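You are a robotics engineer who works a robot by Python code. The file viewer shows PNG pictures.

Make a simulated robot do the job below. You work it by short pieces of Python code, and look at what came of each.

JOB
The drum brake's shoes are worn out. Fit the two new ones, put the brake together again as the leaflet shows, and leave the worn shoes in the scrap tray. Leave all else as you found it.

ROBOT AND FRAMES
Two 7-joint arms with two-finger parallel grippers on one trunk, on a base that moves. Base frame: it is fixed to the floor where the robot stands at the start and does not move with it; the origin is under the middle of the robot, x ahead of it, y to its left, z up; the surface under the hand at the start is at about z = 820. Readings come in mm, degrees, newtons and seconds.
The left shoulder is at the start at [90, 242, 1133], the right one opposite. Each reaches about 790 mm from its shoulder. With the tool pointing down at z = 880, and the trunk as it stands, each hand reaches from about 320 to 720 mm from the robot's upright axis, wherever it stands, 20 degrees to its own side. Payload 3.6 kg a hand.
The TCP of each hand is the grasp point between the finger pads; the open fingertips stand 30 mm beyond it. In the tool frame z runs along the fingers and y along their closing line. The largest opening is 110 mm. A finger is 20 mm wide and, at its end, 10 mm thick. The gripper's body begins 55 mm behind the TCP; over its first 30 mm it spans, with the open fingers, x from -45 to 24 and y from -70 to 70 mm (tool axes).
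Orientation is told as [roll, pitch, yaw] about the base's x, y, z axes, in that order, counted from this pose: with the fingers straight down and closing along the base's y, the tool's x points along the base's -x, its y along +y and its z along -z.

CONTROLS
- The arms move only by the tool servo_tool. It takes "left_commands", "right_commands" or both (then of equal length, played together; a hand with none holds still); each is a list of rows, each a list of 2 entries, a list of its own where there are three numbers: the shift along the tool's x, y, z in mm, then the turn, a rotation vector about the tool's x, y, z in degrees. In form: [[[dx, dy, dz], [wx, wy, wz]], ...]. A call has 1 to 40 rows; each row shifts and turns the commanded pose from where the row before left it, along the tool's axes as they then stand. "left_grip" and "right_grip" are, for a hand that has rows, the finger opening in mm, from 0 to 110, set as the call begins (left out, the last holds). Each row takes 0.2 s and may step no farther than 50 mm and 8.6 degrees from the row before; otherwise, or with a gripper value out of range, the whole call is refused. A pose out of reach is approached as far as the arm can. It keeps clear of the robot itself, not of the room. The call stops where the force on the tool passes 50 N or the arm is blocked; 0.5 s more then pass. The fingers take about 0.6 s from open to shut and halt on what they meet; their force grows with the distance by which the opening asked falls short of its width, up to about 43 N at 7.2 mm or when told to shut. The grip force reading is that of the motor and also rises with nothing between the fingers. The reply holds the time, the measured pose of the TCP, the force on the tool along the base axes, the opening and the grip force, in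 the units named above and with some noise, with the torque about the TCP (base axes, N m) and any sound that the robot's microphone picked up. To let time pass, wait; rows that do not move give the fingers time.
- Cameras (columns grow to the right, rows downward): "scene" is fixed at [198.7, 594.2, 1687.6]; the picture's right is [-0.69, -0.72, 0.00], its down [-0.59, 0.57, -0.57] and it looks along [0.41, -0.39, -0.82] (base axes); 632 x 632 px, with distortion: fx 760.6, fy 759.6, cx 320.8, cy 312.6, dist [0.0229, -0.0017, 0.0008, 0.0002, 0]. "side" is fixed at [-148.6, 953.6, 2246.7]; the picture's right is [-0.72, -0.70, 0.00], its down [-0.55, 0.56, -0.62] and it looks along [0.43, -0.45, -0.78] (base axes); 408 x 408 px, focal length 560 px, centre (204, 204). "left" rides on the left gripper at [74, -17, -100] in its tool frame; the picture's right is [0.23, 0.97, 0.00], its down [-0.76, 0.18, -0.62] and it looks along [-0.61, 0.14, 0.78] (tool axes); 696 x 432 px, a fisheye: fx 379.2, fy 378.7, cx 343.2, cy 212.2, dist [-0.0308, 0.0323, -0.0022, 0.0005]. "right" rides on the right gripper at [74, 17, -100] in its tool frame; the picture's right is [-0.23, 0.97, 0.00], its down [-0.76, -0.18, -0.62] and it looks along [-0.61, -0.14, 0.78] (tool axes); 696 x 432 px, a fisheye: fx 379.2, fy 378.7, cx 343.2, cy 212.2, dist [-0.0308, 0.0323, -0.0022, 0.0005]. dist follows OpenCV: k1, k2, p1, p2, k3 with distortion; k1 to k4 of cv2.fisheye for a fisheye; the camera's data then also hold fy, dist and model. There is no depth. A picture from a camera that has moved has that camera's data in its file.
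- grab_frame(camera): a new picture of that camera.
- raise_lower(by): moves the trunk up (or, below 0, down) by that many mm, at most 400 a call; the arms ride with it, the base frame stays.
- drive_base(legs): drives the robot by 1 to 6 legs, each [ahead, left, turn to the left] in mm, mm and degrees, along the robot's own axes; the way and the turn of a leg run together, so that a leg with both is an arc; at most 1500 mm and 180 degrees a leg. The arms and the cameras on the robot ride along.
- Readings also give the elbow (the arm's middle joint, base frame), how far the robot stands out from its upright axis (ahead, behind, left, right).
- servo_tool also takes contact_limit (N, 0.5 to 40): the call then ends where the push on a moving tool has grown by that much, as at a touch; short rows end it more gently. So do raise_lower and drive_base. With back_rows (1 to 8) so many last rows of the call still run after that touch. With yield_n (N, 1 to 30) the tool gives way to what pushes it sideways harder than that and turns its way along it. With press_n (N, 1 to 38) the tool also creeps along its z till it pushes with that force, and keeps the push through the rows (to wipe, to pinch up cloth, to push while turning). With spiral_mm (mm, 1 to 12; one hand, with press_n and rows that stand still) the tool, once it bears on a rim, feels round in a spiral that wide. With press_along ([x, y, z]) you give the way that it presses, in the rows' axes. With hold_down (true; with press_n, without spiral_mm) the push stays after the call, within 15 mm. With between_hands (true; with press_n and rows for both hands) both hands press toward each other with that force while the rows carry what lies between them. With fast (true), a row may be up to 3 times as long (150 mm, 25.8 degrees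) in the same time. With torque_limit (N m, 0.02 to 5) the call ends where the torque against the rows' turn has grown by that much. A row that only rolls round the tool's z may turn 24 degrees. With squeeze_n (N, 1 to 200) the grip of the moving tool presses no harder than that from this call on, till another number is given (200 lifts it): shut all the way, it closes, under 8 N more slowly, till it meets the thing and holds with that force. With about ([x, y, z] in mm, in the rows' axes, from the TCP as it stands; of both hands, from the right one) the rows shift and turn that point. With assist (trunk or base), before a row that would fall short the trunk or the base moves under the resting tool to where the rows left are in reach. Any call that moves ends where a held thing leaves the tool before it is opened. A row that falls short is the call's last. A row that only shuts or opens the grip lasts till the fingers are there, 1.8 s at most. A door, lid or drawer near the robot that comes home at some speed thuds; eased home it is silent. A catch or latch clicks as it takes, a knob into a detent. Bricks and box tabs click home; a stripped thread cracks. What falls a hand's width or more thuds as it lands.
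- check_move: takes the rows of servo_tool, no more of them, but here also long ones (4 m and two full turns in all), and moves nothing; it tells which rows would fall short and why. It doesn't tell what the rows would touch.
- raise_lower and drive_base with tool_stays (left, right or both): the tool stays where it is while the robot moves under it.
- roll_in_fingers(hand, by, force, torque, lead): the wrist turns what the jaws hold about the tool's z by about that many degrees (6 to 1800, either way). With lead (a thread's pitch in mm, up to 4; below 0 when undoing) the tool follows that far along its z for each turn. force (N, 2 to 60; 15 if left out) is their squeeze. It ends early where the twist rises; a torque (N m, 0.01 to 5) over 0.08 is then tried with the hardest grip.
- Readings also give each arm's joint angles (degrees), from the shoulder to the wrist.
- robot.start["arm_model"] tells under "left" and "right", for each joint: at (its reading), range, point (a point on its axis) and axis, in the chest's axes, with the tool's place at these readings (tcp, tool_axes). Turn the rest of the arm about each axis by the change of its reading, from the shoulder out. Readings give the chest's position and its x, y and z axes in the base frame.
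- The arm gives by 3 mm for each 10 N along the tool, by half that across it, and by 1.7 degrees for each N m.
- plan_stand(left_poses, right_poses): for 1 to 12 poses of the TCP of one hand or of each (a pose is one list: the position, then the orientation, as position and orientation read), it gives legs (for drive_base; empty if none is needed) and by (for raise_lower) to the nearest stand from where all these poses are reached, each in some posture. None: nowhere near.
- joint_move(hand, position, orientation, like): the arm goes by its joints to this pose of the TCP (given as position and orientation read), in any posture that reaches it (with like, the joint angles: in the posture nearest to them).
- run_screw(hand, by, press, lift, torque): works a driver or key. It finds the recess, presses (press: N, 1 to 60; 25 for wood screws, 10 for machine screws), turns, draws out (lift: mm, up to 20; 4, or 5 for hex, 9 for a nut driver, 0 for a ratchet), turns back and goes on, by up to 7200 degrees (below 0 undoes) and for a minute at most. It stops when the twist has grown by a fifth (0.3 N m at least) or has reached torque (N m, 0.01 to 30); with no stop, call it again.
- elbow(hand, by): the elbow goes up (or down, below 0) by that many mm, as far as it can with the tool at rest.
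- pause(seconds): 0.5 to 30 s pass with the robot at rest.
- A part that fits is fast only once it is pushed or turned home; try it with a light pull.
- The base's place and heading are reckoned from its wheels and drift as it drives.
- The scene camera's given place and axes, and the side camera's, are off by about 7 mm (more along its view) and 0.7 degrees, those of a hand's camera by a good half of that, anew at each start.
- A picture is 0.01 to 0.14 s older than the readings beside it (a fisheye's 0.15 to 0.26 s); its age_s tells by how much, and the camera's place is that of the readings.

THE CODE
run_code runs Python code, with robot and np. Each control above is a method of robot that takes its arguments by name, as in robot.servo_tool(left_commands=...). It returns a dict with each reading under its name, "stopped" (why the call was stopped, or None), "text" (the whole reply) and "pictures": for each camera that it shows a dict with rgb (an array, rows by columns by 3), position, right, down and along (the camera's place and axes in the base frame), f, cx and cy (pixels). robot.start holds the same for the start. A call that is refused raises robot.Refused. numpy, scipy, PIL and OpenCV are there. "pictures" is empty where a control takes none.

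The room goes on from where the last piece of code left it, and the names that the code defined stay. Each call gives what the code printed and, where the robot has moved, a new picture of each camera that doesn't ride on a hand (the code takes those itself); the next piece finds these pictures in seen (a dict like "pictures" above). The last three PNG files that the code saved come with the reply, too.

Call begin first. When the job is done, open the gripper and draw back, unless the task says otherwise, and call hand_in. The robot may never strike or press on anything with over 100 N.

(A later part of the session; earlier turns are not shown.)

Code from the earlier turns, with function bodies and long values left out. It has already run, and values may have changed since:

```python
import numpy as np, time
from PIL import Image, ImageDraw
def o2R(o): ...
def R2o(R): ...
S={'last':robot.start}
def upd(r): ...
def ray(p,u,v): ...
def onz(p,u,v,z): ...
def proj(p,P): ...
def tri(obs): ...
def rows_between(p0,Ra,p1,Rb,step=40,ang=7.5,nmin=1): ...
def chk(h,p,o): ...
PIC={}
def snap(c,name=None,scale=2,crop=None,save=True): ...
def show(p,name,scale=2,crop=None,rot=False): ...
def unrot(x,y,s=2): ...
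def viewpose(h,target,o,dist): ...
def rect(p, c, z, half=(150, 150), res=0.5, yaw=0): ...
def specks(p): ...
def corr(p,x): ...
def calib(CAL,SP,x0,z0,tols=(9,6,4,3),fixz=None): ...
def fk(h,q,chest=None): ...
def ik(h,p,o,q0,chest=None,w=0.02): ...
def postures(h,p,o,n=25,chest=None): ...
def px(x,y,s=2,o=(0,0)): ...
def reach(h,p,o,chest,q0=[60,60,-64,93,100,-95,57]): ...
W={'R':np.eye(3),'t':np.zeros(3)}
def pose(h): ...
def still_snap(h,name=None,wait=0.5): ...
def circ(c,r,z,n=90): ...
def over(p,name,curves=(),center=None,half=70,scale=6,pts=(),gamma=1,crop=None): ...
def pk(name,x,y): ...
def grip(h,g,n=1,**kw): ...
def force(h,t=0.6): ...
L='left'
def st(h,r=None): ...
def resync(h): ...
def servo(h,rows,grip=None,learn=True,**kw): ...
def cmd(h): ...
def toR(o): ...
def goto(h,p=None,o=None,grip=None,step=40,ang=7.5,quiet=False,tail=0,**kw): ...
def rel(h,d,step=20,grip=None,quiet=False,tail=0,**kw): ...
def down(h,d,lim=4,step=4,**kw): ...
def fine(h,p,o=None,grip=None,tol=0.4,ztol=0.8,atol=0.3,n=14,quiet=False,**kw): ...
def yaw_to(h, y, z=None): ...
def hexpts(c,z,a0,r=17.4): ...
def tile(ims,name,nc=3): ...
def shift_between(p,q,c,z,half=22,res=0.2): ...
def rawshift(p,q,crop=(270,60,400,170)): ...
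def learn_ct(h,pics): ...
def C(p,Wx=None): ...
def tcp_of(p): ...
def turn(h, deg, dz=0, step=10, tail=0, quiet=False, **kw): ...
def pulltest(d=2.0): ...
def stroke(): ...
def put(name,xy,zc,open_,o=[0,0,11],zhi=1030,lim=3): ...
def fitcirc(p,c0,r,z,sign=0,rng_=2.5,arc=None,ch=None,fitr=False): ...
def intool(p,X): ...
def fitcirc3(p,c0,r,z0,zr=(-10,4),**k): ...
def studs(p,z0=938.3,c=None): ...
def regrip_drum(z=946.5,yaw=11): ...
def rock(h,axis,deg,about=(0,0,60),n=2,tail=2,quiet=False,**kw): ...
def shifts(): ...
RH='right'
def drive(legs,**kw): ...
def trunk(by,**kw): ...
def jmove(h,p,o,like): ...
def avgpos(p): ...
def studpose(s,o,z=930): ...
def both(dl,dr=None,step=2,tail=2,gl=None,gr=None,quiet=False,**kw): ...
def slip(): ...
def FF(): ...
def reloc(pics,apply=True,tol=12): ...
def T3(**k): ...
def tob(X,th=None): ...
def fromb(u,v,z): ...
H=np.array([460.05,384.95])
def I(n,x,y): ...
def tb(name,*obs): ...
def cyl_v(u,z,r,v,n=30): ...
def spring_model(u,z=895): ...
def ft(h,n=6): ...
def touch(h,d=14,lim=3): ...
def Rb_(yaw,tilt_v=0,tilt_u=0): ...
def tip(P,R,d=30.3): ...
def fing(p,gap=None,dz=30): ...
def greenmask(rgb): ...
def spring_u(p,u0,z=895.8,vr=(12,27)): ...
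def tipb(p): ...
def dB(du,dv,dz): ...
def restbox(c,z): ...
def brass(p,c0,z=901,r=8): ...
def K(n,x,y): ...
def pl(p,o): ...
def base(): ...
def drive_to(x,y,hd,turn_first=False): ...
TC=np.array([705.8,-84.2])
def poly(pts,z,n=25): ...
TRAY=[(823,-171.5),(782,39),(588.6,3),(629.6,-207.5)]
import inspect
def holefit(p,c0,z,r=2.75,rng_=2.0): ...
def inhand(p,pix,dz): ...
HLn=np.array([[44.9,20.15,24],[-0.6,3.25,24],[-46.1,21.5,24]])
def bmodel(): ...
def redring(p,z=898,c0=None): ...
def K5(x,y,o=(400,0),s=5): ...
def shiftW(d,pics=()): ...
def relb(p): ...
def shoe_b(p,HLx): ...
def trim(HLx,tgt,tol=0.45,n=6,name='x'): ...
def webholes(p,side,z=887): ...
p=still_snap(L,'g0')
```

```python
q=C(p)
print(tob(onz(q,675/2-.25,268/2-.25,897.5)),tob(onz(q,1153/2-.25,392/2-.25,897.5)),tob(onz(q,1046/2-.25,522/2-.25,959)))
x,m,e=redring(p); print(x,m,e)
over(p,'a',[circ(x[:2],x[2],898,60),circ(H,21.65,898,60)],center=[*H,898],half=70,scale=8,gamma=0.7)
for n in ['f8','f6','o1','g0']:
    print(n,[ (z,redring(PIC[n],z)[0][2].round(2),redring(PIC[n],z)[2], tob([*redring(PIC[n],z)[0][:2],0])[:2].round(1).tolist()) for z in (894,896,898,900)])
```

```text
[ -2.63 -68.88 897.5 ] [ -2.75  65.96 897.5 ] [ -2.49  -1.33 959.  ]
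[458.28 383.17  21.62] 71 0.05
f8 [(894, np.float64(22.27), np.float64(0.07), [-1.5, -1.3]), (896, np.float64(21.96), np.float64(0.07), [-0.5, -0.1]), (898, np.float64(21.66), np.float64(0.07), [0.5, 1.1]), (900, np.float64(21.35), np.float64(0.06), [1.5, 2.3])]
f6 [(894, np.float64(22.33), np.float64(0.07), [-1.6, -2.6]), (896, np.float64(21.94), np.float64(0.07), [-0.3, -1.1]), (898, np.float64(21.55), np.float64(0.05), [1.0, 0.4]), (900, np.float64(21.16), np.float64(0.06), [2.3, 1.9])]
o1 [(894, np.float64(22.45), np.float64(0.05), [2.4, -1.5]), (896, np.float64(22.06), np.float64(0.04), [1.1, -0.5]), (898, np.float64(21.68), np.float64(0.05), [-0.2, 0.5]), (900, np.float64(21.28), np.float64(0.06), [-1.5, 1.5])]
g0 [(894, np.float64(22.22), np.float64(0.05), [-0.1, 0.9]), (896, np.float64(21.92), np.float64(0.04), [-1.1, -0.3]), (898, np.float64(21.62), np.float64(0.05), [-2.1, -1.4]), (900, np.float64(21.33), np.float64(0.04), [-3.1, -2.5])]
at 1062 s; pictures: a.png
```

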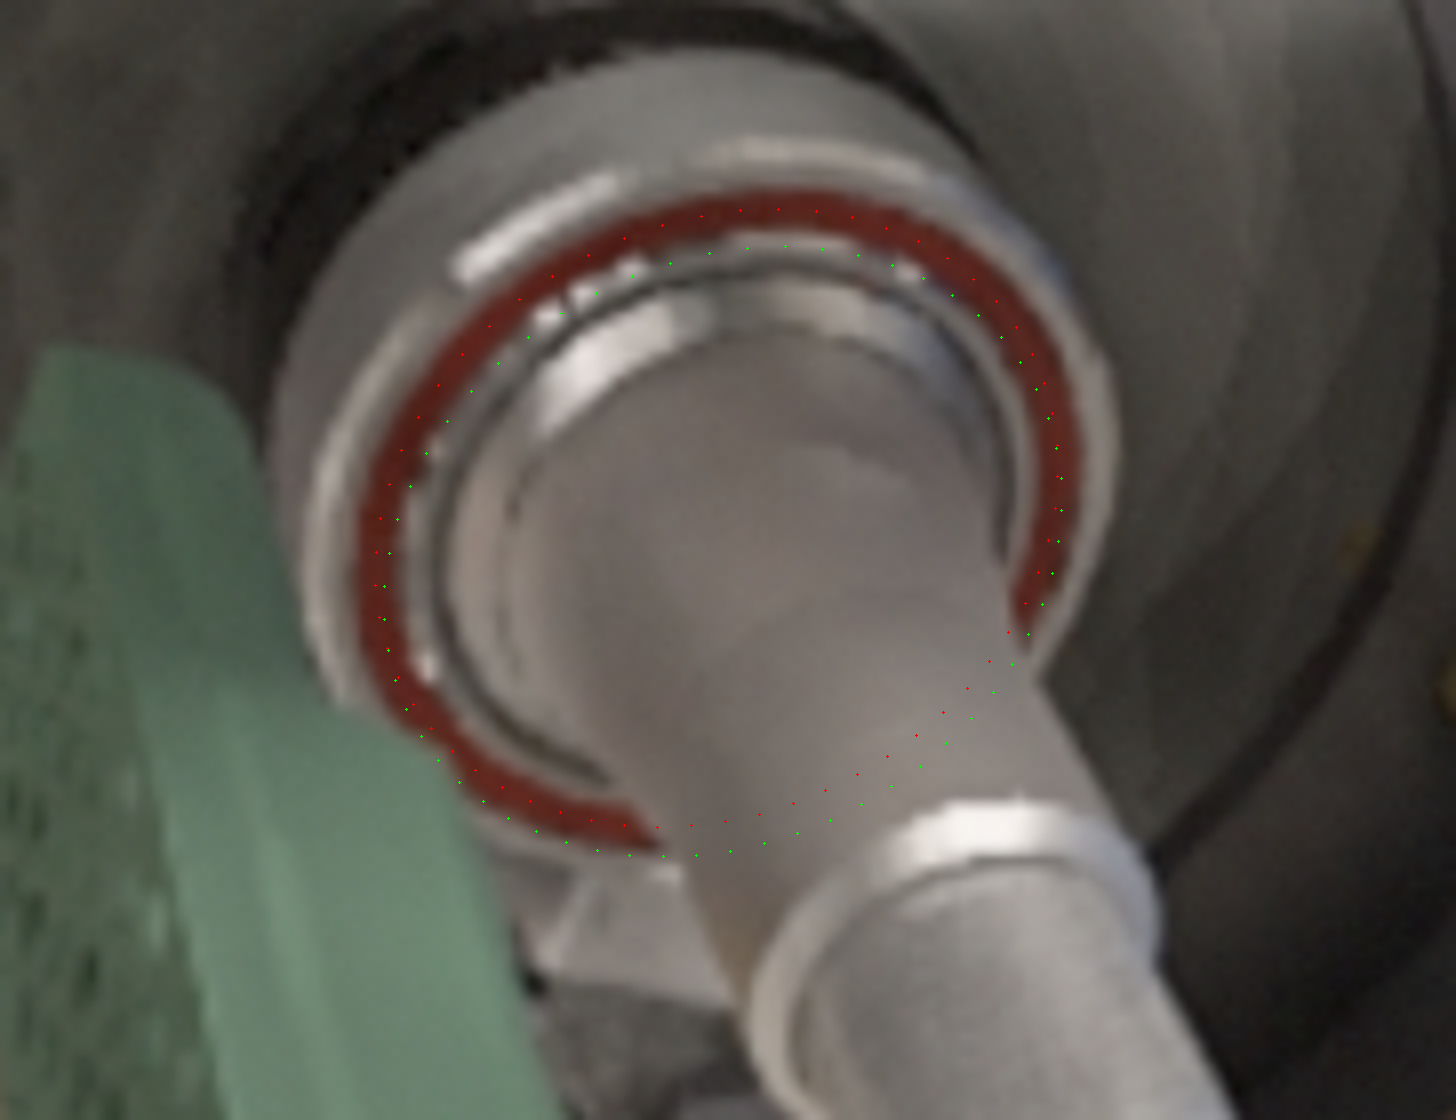

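```python
rel(L,dB(-0.5,0.3,0),learn=False,quiet=True)
r=down(L,34,4,4,learn=False)
p=still_snap(L,'g1'); print(relb(p))
if not r['stopped']:
    grip(L,34,n=2); grip(L,0,n=5)
    p=still_snap(L,'g2'); print(relb(p))
    r=rel(L,[0,0,26],step=2,learn=False,contact_limit=8); force(L)
    p=still_snap(L,'g3'); print(relb(p))
show(p,'a')
```

```text
l t1064 pos [473.5 316.6 910. ] ori [ 0.  -0.2 10.6] F [-0.6  0.9 -1. ] T [0.03, -0.01, -0.04] gap 41.7 gf 0.1  
(array([  1.8 , -68.55, 910.31]), array([-1.66, -0.59,  0.  ]), 60)
l t1065 pos [473.5 315.  911.3] ori [ 0.  -0.2 10.6] Fm [ 0.2 -0.   0.2] T [0.03, -0.03, 0.0] gap 33.8 gf 0.1  
l t1067 pos [473.6 314.8 911.3] ori [ 0.  -0.2 10.9] Fm [ 1.  -2.   0.8] T [0.0, 0.01, 0.09] gap 29.7 gf 43.3  
(array([  0.57, -69.37, 911.78]), array([-0.4 , -1.34,  0.  ]), 70)
l t1070 pos [470.5 316.5 936.7] ori [ 0.  -0.2 10.5] F [-0.1 -0.3 -2.1] T [-0.04, -0.01, 0.0] gap 29.7 gf 43.5  
l t1071 pos [470.5 316.5 936.6] ori [ 0.  -0.2 10.5] Fm [-0.1 -0.1 -2.1] T [-0.01, -0.03, 0.0] gap 29.7 gf 42.8  
(array([ -0.92, -69.07, 937.13]), array([-1.24, -0.34,  0.  ]), 71)
at 1071 s; pictures: scene, side, a.png
```

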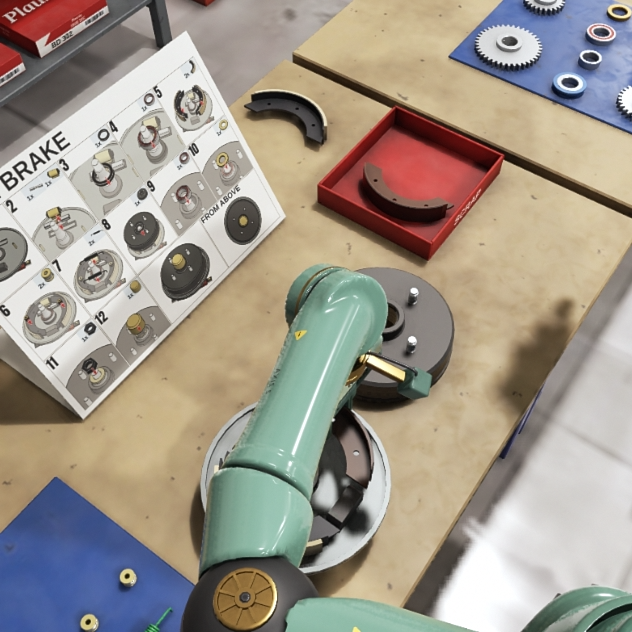

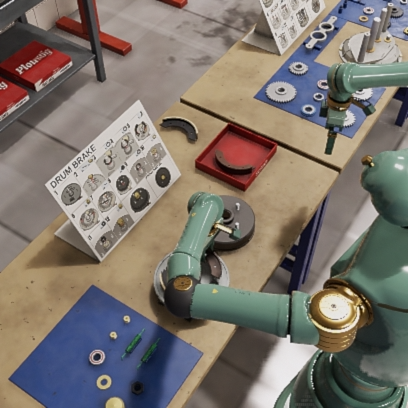

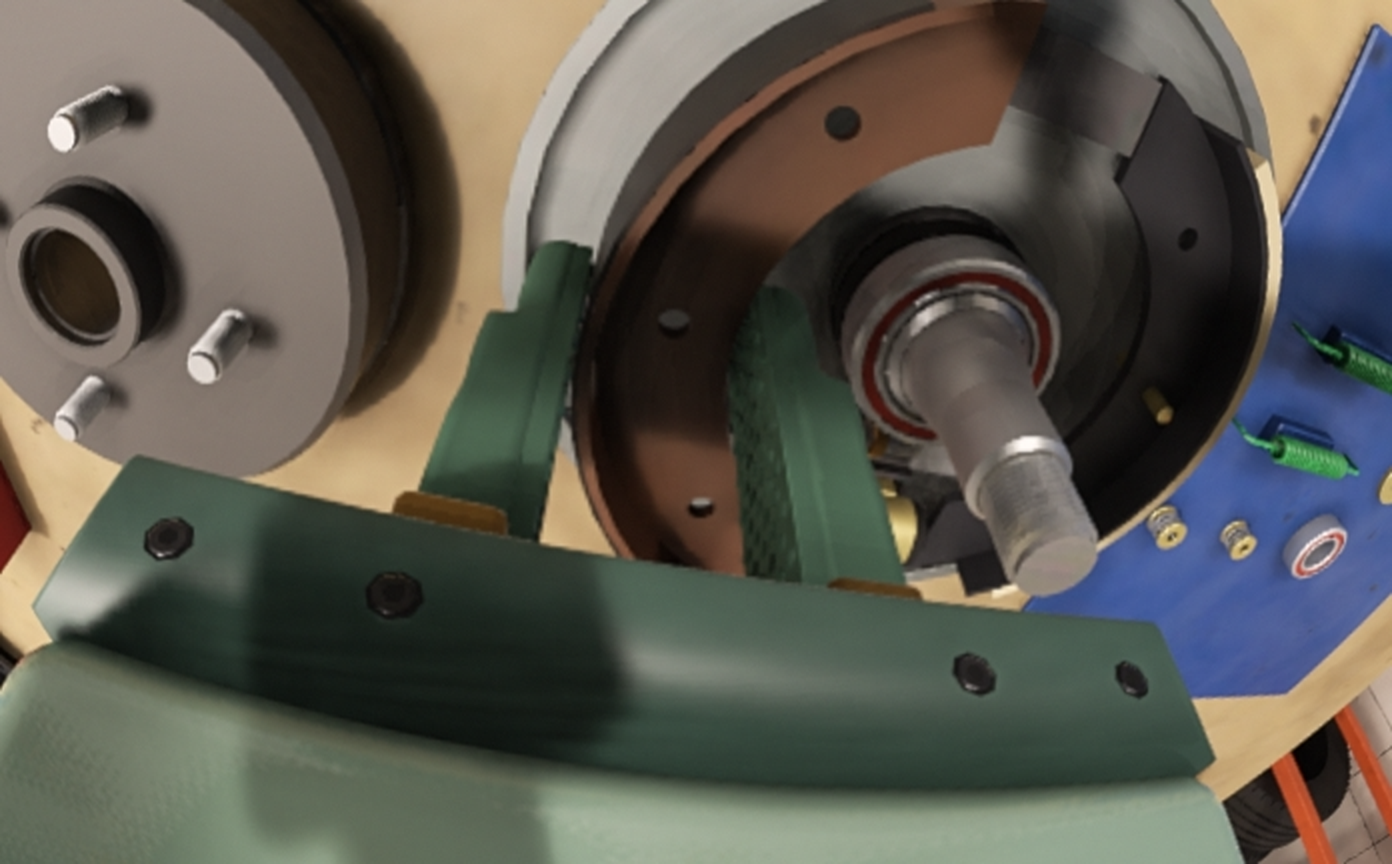

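```python
p0=cmd(L)[0]; goto(L,[p0[0],p0[1],1050],step=20)
r=drive_to(38,-110,-40)
st(L); st(RH); print(TC,TRAY)
chk(L,[*(np.array(TC)[:2]+dB(-1,-55,0)[:2]),1000],[0,0,11])
```

```text
l t1073 pos [ 472.9  315.5 1050.7] ori [ 0.1 -0.2 10.5] F [-0.  -0.6 -2.3] T [0.02, -0.01, 0.02] gap 29.7 gf 43.2  
base [-27.11 146.33   0.34]
drive None [38.1, -105.3, -39.3] [554.0, 322.0, 470.0, 563.0]
base [  36.97 -109.68  -39.66]
l t1077 pos [ 528.5 -303.3 1051.1] ori [ -0.1  -0.2 -29.8] F [-0.2  0.7 -2.8] T [0.0, 0.0, 0.0] gap 29.7 gf 43.0  
r t1077 pos [ 186.2 -601.3 1128.5] ori [-0.1  0.1 -9.5] F [ 0.   0.4 -0.4] T [-0.04, -0.01, 0.01] gap 109.9 gf 0.0  
[705.8 -84.2] [(823, -171.5), (782, 39), (588.6, 3), (629.6, -207.5)]
every row is in reach
at 1077 s; pictures: scene, side
```

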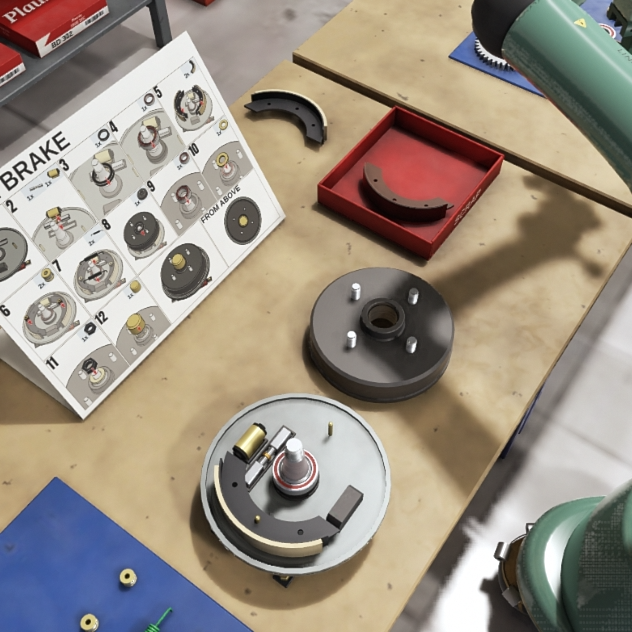

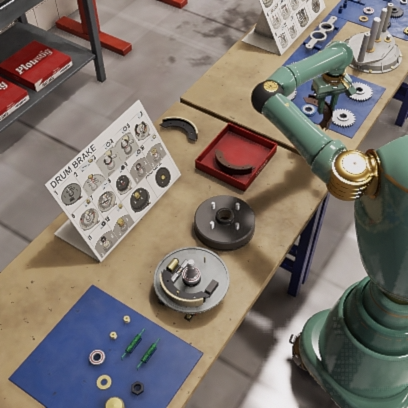

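```python
TP=np.array(TC)[:2]+dB(-1,-57,0)[:2]
goto(L,[*TP,1000],[0,0,11],step=25,quiet=True)
goto(L,[*TP,935],step=20,tail=1)
p=still_snap(L,'g4')
def shoe_outline(T,z,side=-1,ro=85):
    a=np.radians(np.arange(-72,72.1,4)); c=np.array(T)[:2]-dB(0,side*70,0)[:2]
    return np.array([[*(c+dB(r*np.sin(t),side*r*np.cos(t),0)[:2]),z] for r in (55.5,ro) for t in a if r*np.cos(t)>24])
over(p,'a',[poly(TRAY,862) if 'z' in inspect.signature(poly).parameters else poly(TRAY),shoe_outline(tcp_of(p),840)],crop=(0,0,696,432),scale=2)
im=rect(C(p),TC,862,half=(130,140),res=0.3,yaw=11); Image.fromarray(im).save('b.png')
```

```text
l t1081 pos [ 715.9 -139.8  935.4] ori [ 0.3 -0.1 11.3] F [ 0.2  0.2 -1.9] T [-0.03, -0.03, -0.02] gap 29.7 gf 42.9
at 1081 s; pictures: scene, side, a.png, b.png
```

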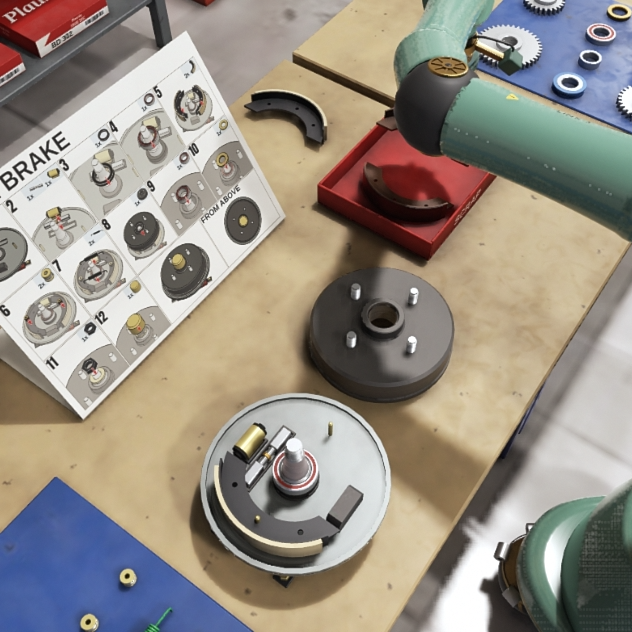

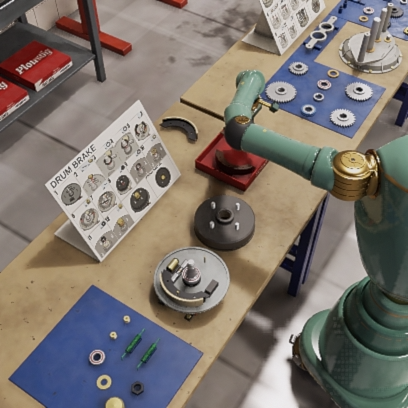

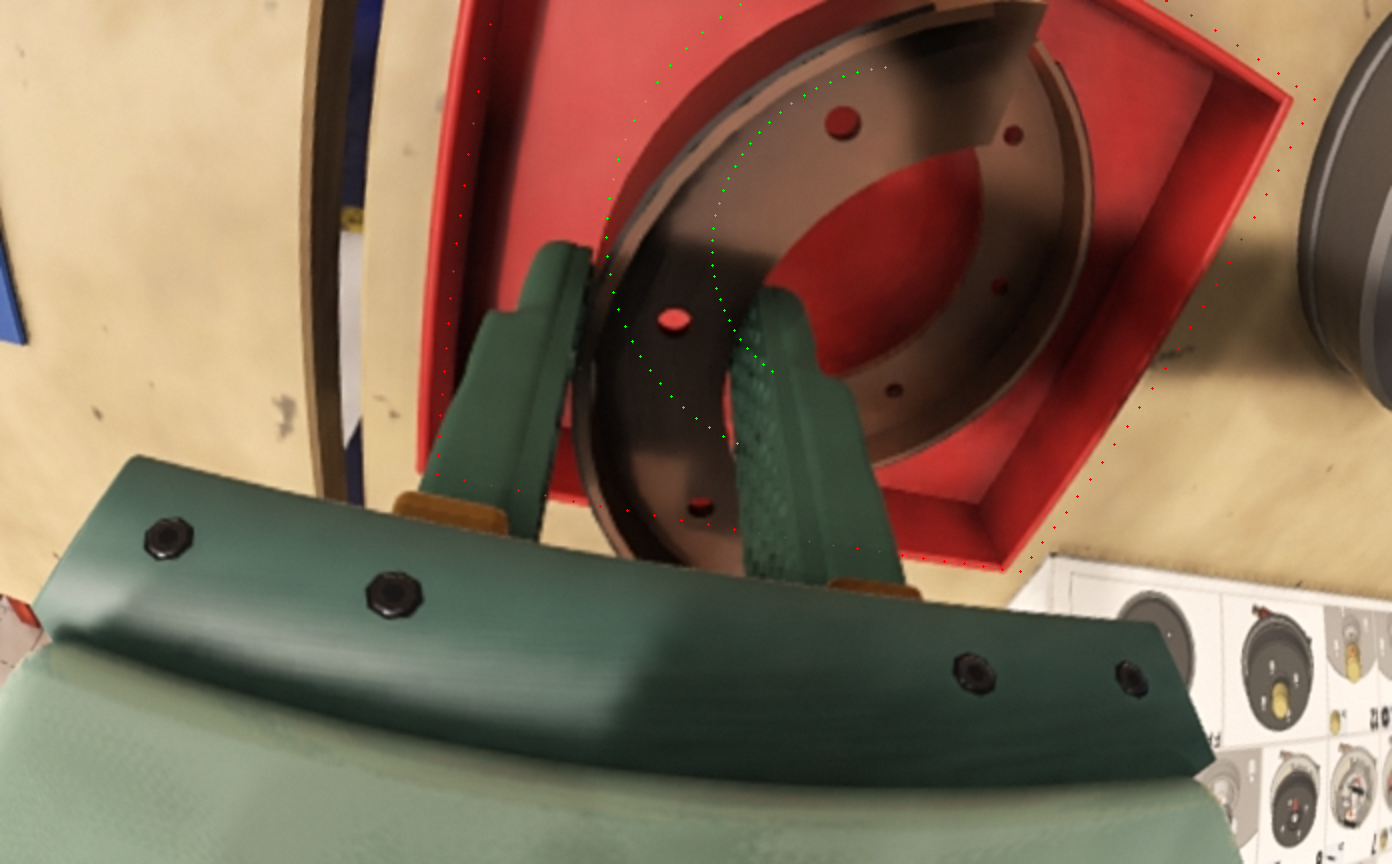

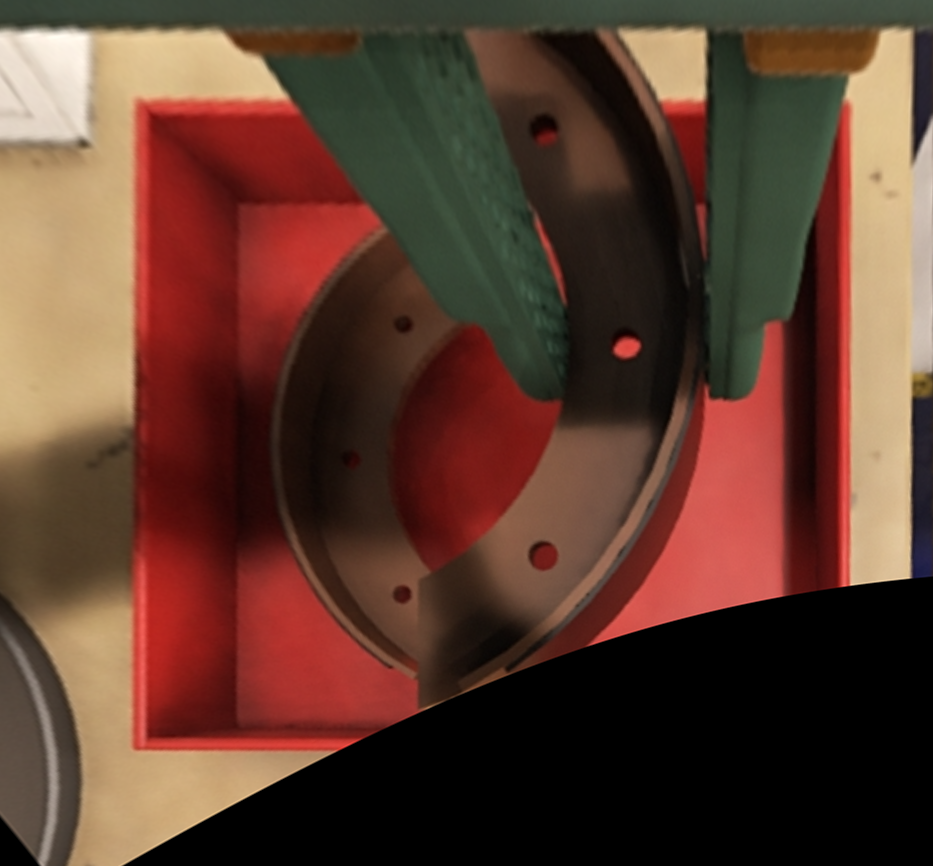

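```python
rel(L,dB(3,1,-55),step=12,quiet=True)
r=down(L,24,3,2); force(L)
if r['stopped']:
    grip(L,40,n=3); resync(L)
    rel(L,[0,0,30],step=6,quiet=True,contact_limit=5); rel(L,[0,0,90],quiet=True)
    p=still_snap(L,'g5'); show(p,'a')
print(base(),S['last']['chest position'])
```

```text
l t1086 pos [ 717.2 -138.6  865.4] ori [ 0.3 -0.2 11.3] F [ 1.  -0.7 -0.9] T [-0.05, -0.01, 0.01] gap 29.7 gf 42.5 STOP: stopped in row 11 (left hand): the force on the tool changed by as much as was asked; the  
l t1086 pos [ 717.2 -138.6  865.4] ori [ 0.3 -0.2 11.3] Fm [ 0.4  0.  -0.9] T [-0.02, -0.03, 0.02] gap 29.7 gf 43.0  
l t1087 pos [ 717.6 -138.8  865.9] ori [ 0.3 -0.2 11.3] Fm [-0.1  0.1 -0.3] T [0.03, 0.02, -0.02] gap 39.7 gf 0.0  
[  36.97 -109.68  -39.56] [76.5, -135.7, 1204.9]
at 1091 s; pictures: scene, side, a.png
```

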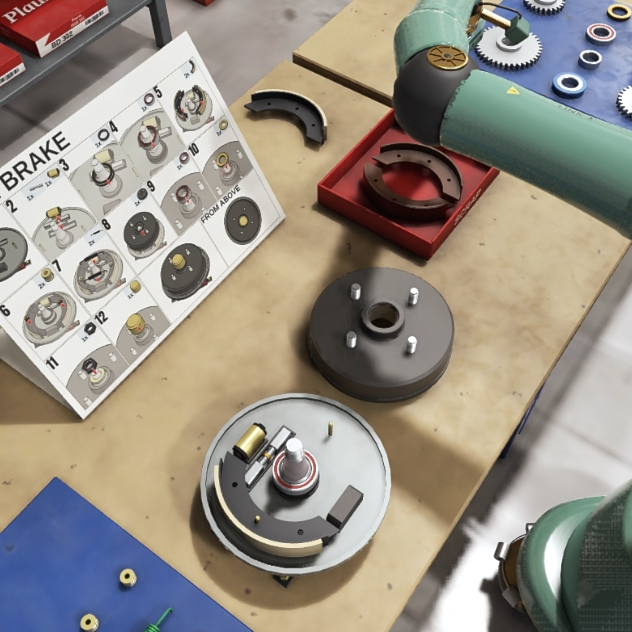

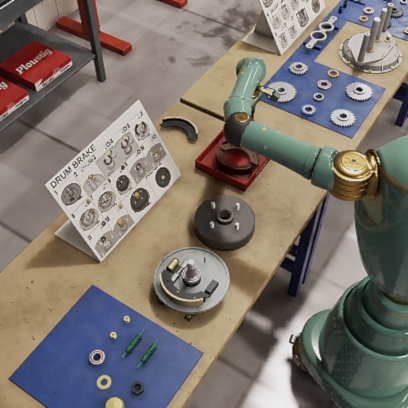

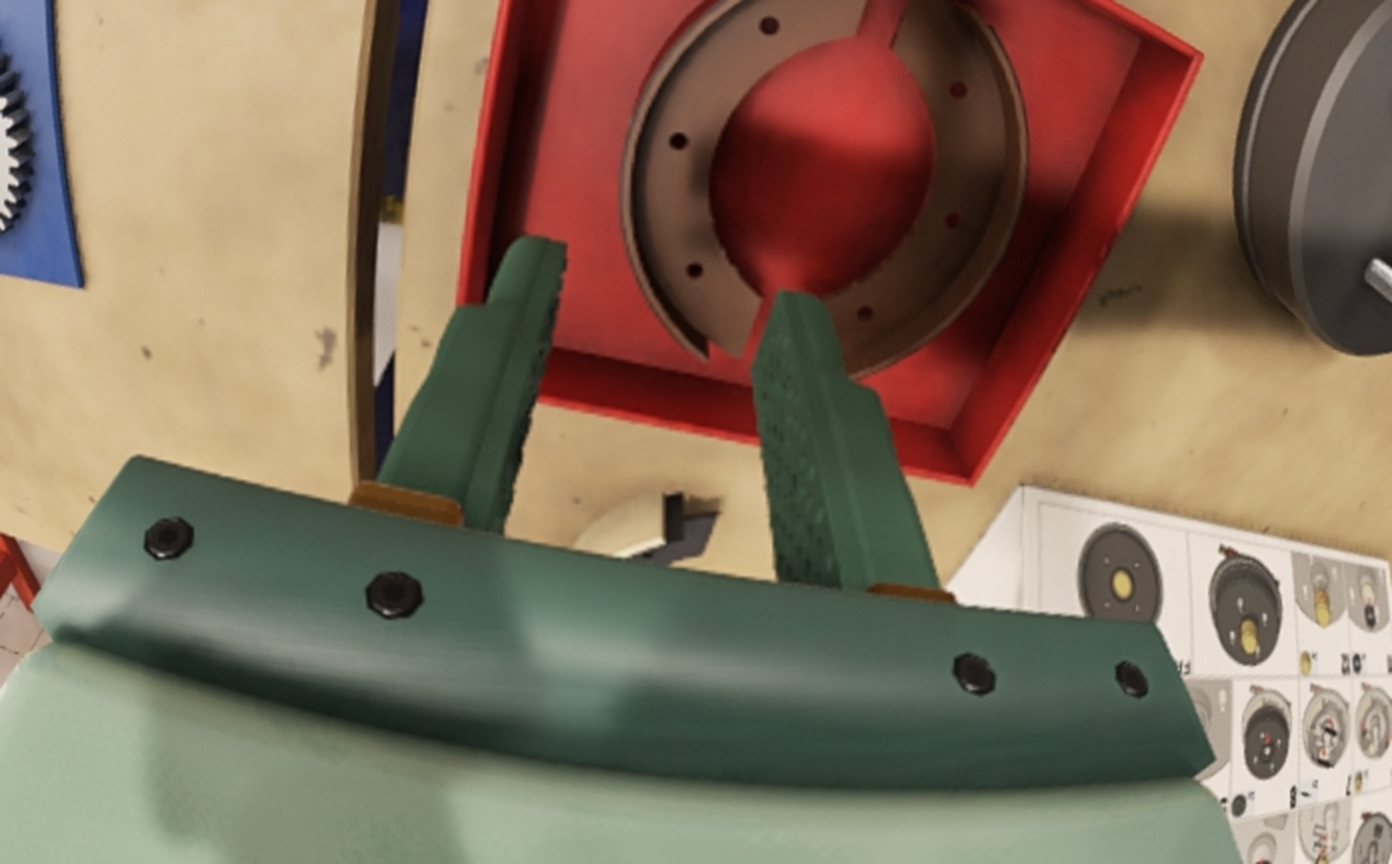

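```python
pr=still_snap(RH,'rr0'); show(pr,'a')
print(S['last']['right_elbow'],S['last']['left_elbow'],S['last']['stands out'])
for pitch in (0,-15,-30):
    Rg=Rb_(11,pitch); P=tip([956.5,-72.7,829],Rg)
    pr_=W['R'].T@(P-W['t']); orr=R2o(W['R'].T@Rg)
    r=robot.plan_stand(left_poses=[[*pr_.tolist(),*orr.tolist()]]); print(pitch,Rg[:,2].round(2),r.get('legs'),r.get('by'))
print(robot.start['chest position'])
```

```text
[-94.9, -632.1, 1300.0] [550.9, 105.6, 1197.8] [600.0, 322.0, 551.0, 563.0]
0 [ 0.  0. -1.] [[75.0, 225.0, 0.0], [0.0, 0.0, -30.0]] 0.0
-15 [ 0.25  0.05 -0.97] [[150.0, 0.0, 0.0]] -200.0
-30 [ 0.49  0.1  -0.87] [[150.0, 0.0, 0.0]] -100.0
[70.9, 0.4, 1136.5]
at 1091 s; pictures: scene, side, a.png
```

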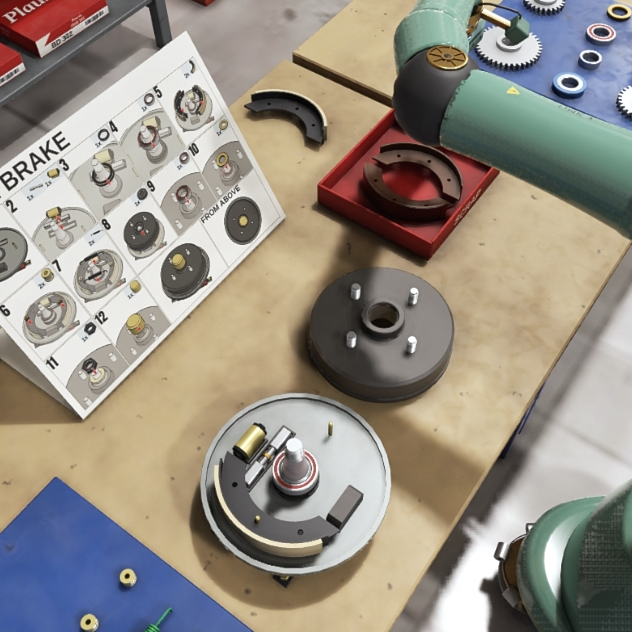

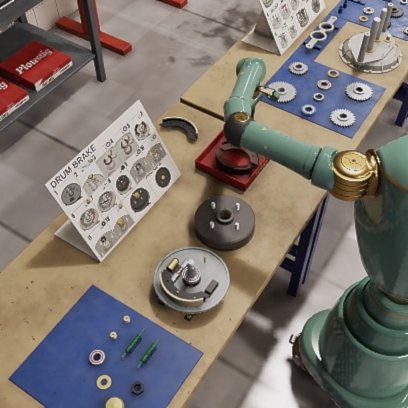

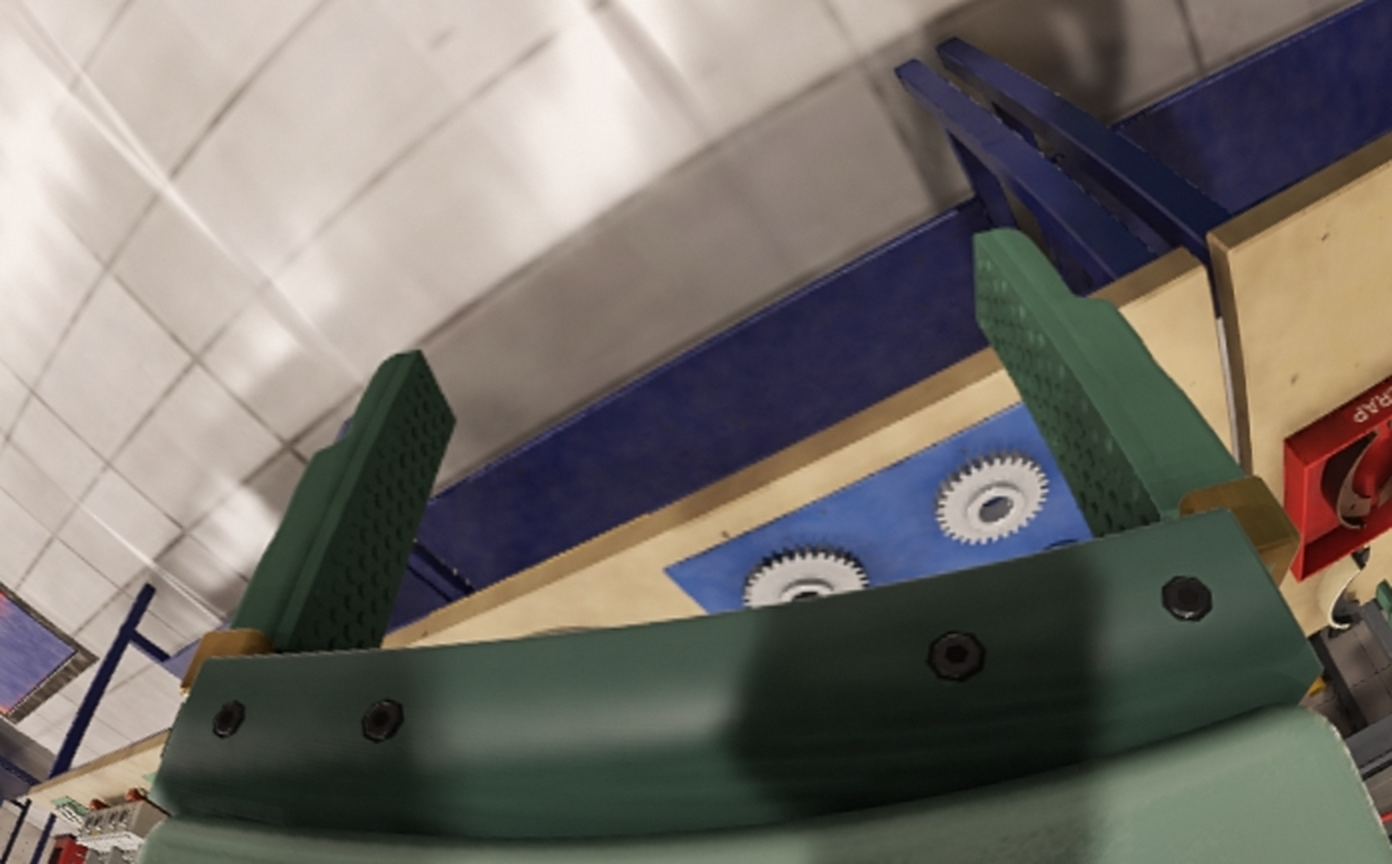

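```python
goto(L,[720,-130,1020],Rb_(11,-20),grip=50,quiet=True)
b=base(); a=np.radians(b[2]); d=np.array([44,-110])-b[:2]
r=drive([[float(d[0]*np.cos(a)+d[1]*np.sin(a)),float(-d[0]*np.sin(a)+d[1]*np.cos(a)),0],[0,0,-25]],tool_stays='left')
print(base()); st(L); print(S['last']['left_joint angles'])
trunk(-70,tool_stays='left'); st(L); st(RH); print(S['last']['left_joint angles'],S['last']['left_elbow'])
for pitch in (-15,-20,-25,-30,-35):
    Rg=Rb_(11,pitch); print(pitch,end=' '); chk(L,tip([956.5,-72.7,829],Rg),Rg)
```

```text
drive None [46.1, -105.7, -65.4] [483.0, 318.0, 630.0, 563.0]
[  44.97 -110.13  -65.76]
l t1097 pos [ 719.8 -138.8 1020.2] ori [ -0.5 -19.8   9.9] F [0.  0.4 0.6] T [0.01, 0.01, 0.01] gap 49.4 gf 0.1  
[103.4, 108.7, -94.1, 115.4, 103.7, -107.7, 116.6]
trunk None [77.2, -173.6, 1129.9]
l t1098 pos [ 719.9 -139.  1020.6] ori [ -0.5 -19.8   9.9] F [ 0.1 -0.5  0. ] T [0.0, -0.02, 0.02] gap 49.4 gf 0.1  
r t1098 pos [ -34.6 -617.3 1059.5] ori [ -0.1  -0.1 -35.4] F [ 0.8 -0.4  0.2] T [0.01, 0.01, 0.0] gap 109.9 gf 0.1  
[103.8, 111.5, -77.3, 117.0, 119.2, -123.4, 120.6] [540.6, 119.1, 1130.7]
-15 left hand would fall short: row 6 (row 6: the arm is stretched; short by 5.0 mm and 0.0 degrees; another posture of the arm reaches the last pose; with assist the robot looks for a place from which the rows are in reach)
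-20 every row is in reach
-25 every row is in reach
-30 every row is in reach
-35 every row is in reach
at 1098 s; pictures: scene, side
```

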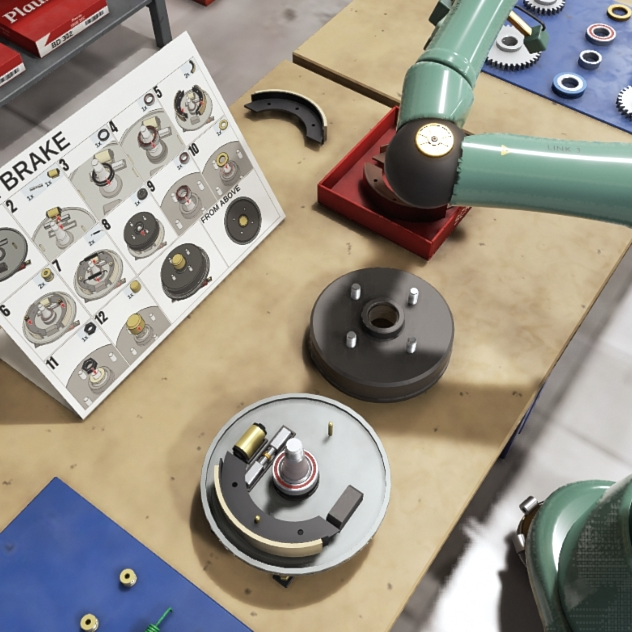

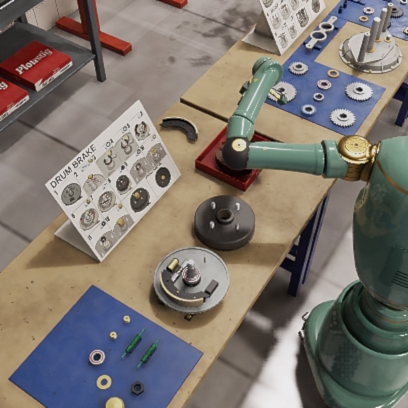

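```python
Rg=Rb_(11,-23)
goto(L,tip([930,-80,930],Rg),Rg,step=25,quiet=True); p1=still_snap(L,'fs0'); print(S['last']['left_elbow'])
goto(L,tip([950,-76,880],Rg),Rg,step=15,tail=1); p=still_snap(L,'fs1'); print(S['last']['left_elbow'],S['last']['left_joint angles'])
show(p,'a')
im=rect(C(p),(950,-60),837.5,half=(110,90),res=0.25,yaw=0); Image.fromarray(im).save('b.png')
```

```text
[588.1, 47.7, 1122.4]
l t1102 pos [939.4 -77.3 906.7] ori [  0.2 -23.   10.7] F [-0.2 -0.4  0. ] T [-0.04, 0.02, 0.01] gap 49.4 gf 0.0  
[598.3, 19.3, 1117.3] [98.4, 90.9, -96.4, 52.5, 102.2, -76.1, 63.6]
at 1103 s; pictures: scene, side, a.png, b.png
```

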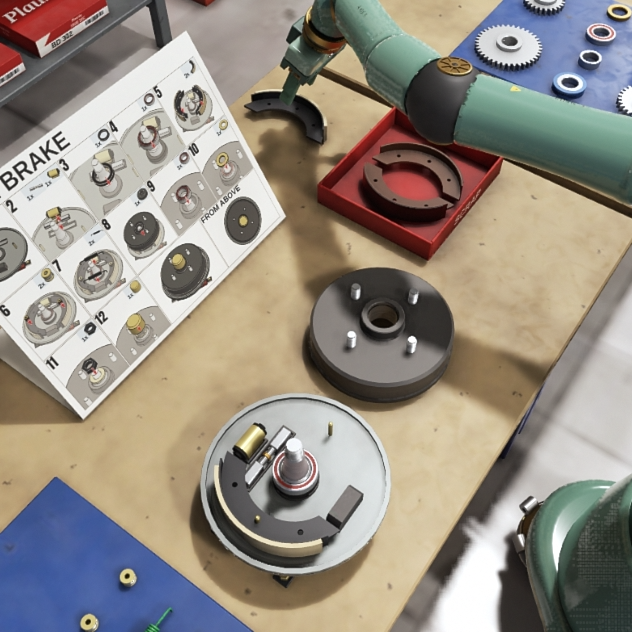

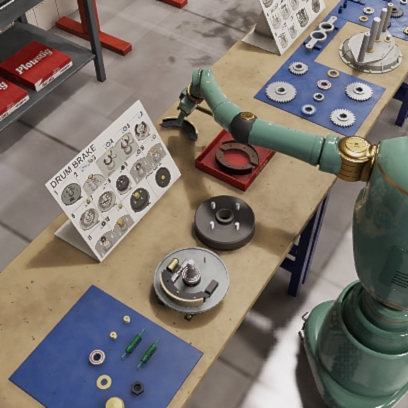

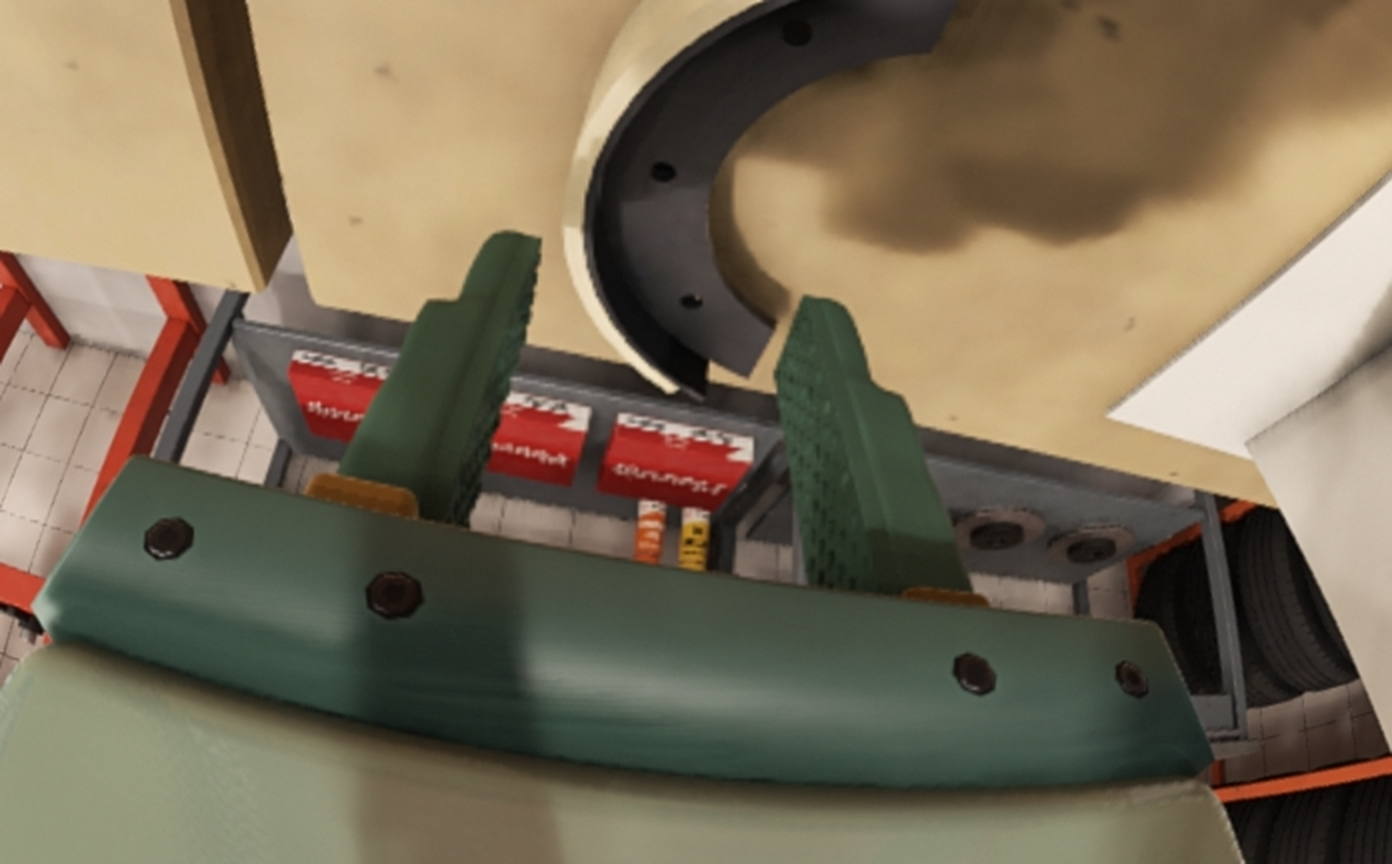

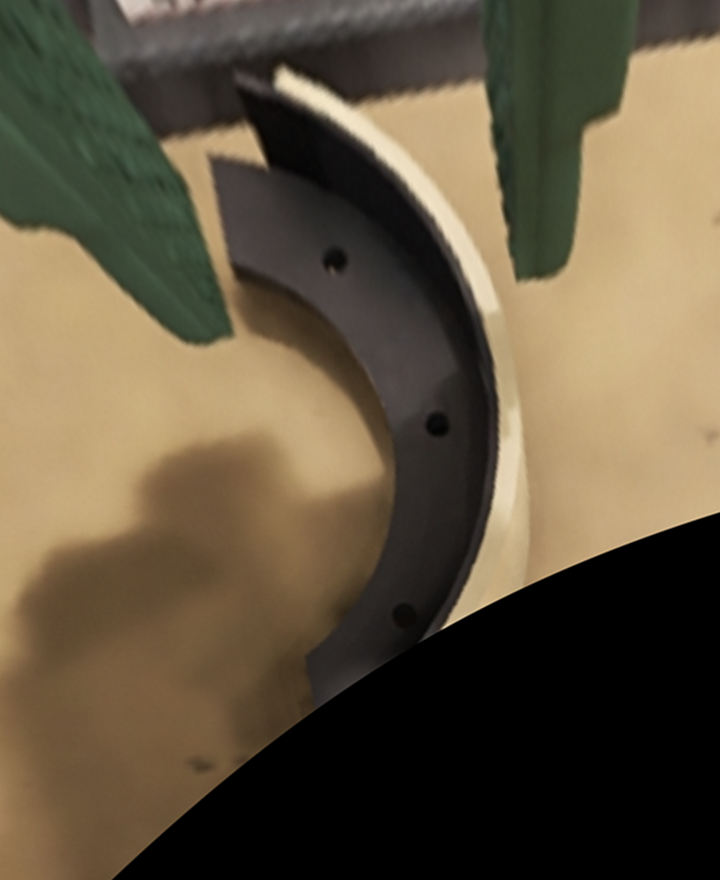

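```python
T=np.array([957.5,-81.9,829.5]); cur=tcp_of(p)+30.3*p['R'][:,2]; d=T-cur; print(d)
rel(L,[d[0],d[1],-15],learn=False,quiet=True)
r=down(L,-(d[2]+15),4,4,learn=False)
p=still_snap(L,'fs2'); print(tcp_of(p)+30.3*p['R'][:,2],S['last']['left_joint angles']); show(p,'a')
im=rect(C(p),(950,-60),837.5,half=(110,90),res=0.25,yaw=0); Image.fromarray(im).save('b.png')
```

```text
[  6.19  -6.73 -49.72]
l t1106 pos [947.4 -84.2 857.6] ori [  0.2 -23.   10.7] F [-1.8  0.1 -0.4] T [0.0, -0.03, 0.03] gap 49.4 gf 0.1  
[958.87 -82.17 830.92] [90.2, 85.3, -100.7, 44.8, 108.0, -64.9, 58.1]
at 1106 s; pictures: scene, side, a.png, b.png
```

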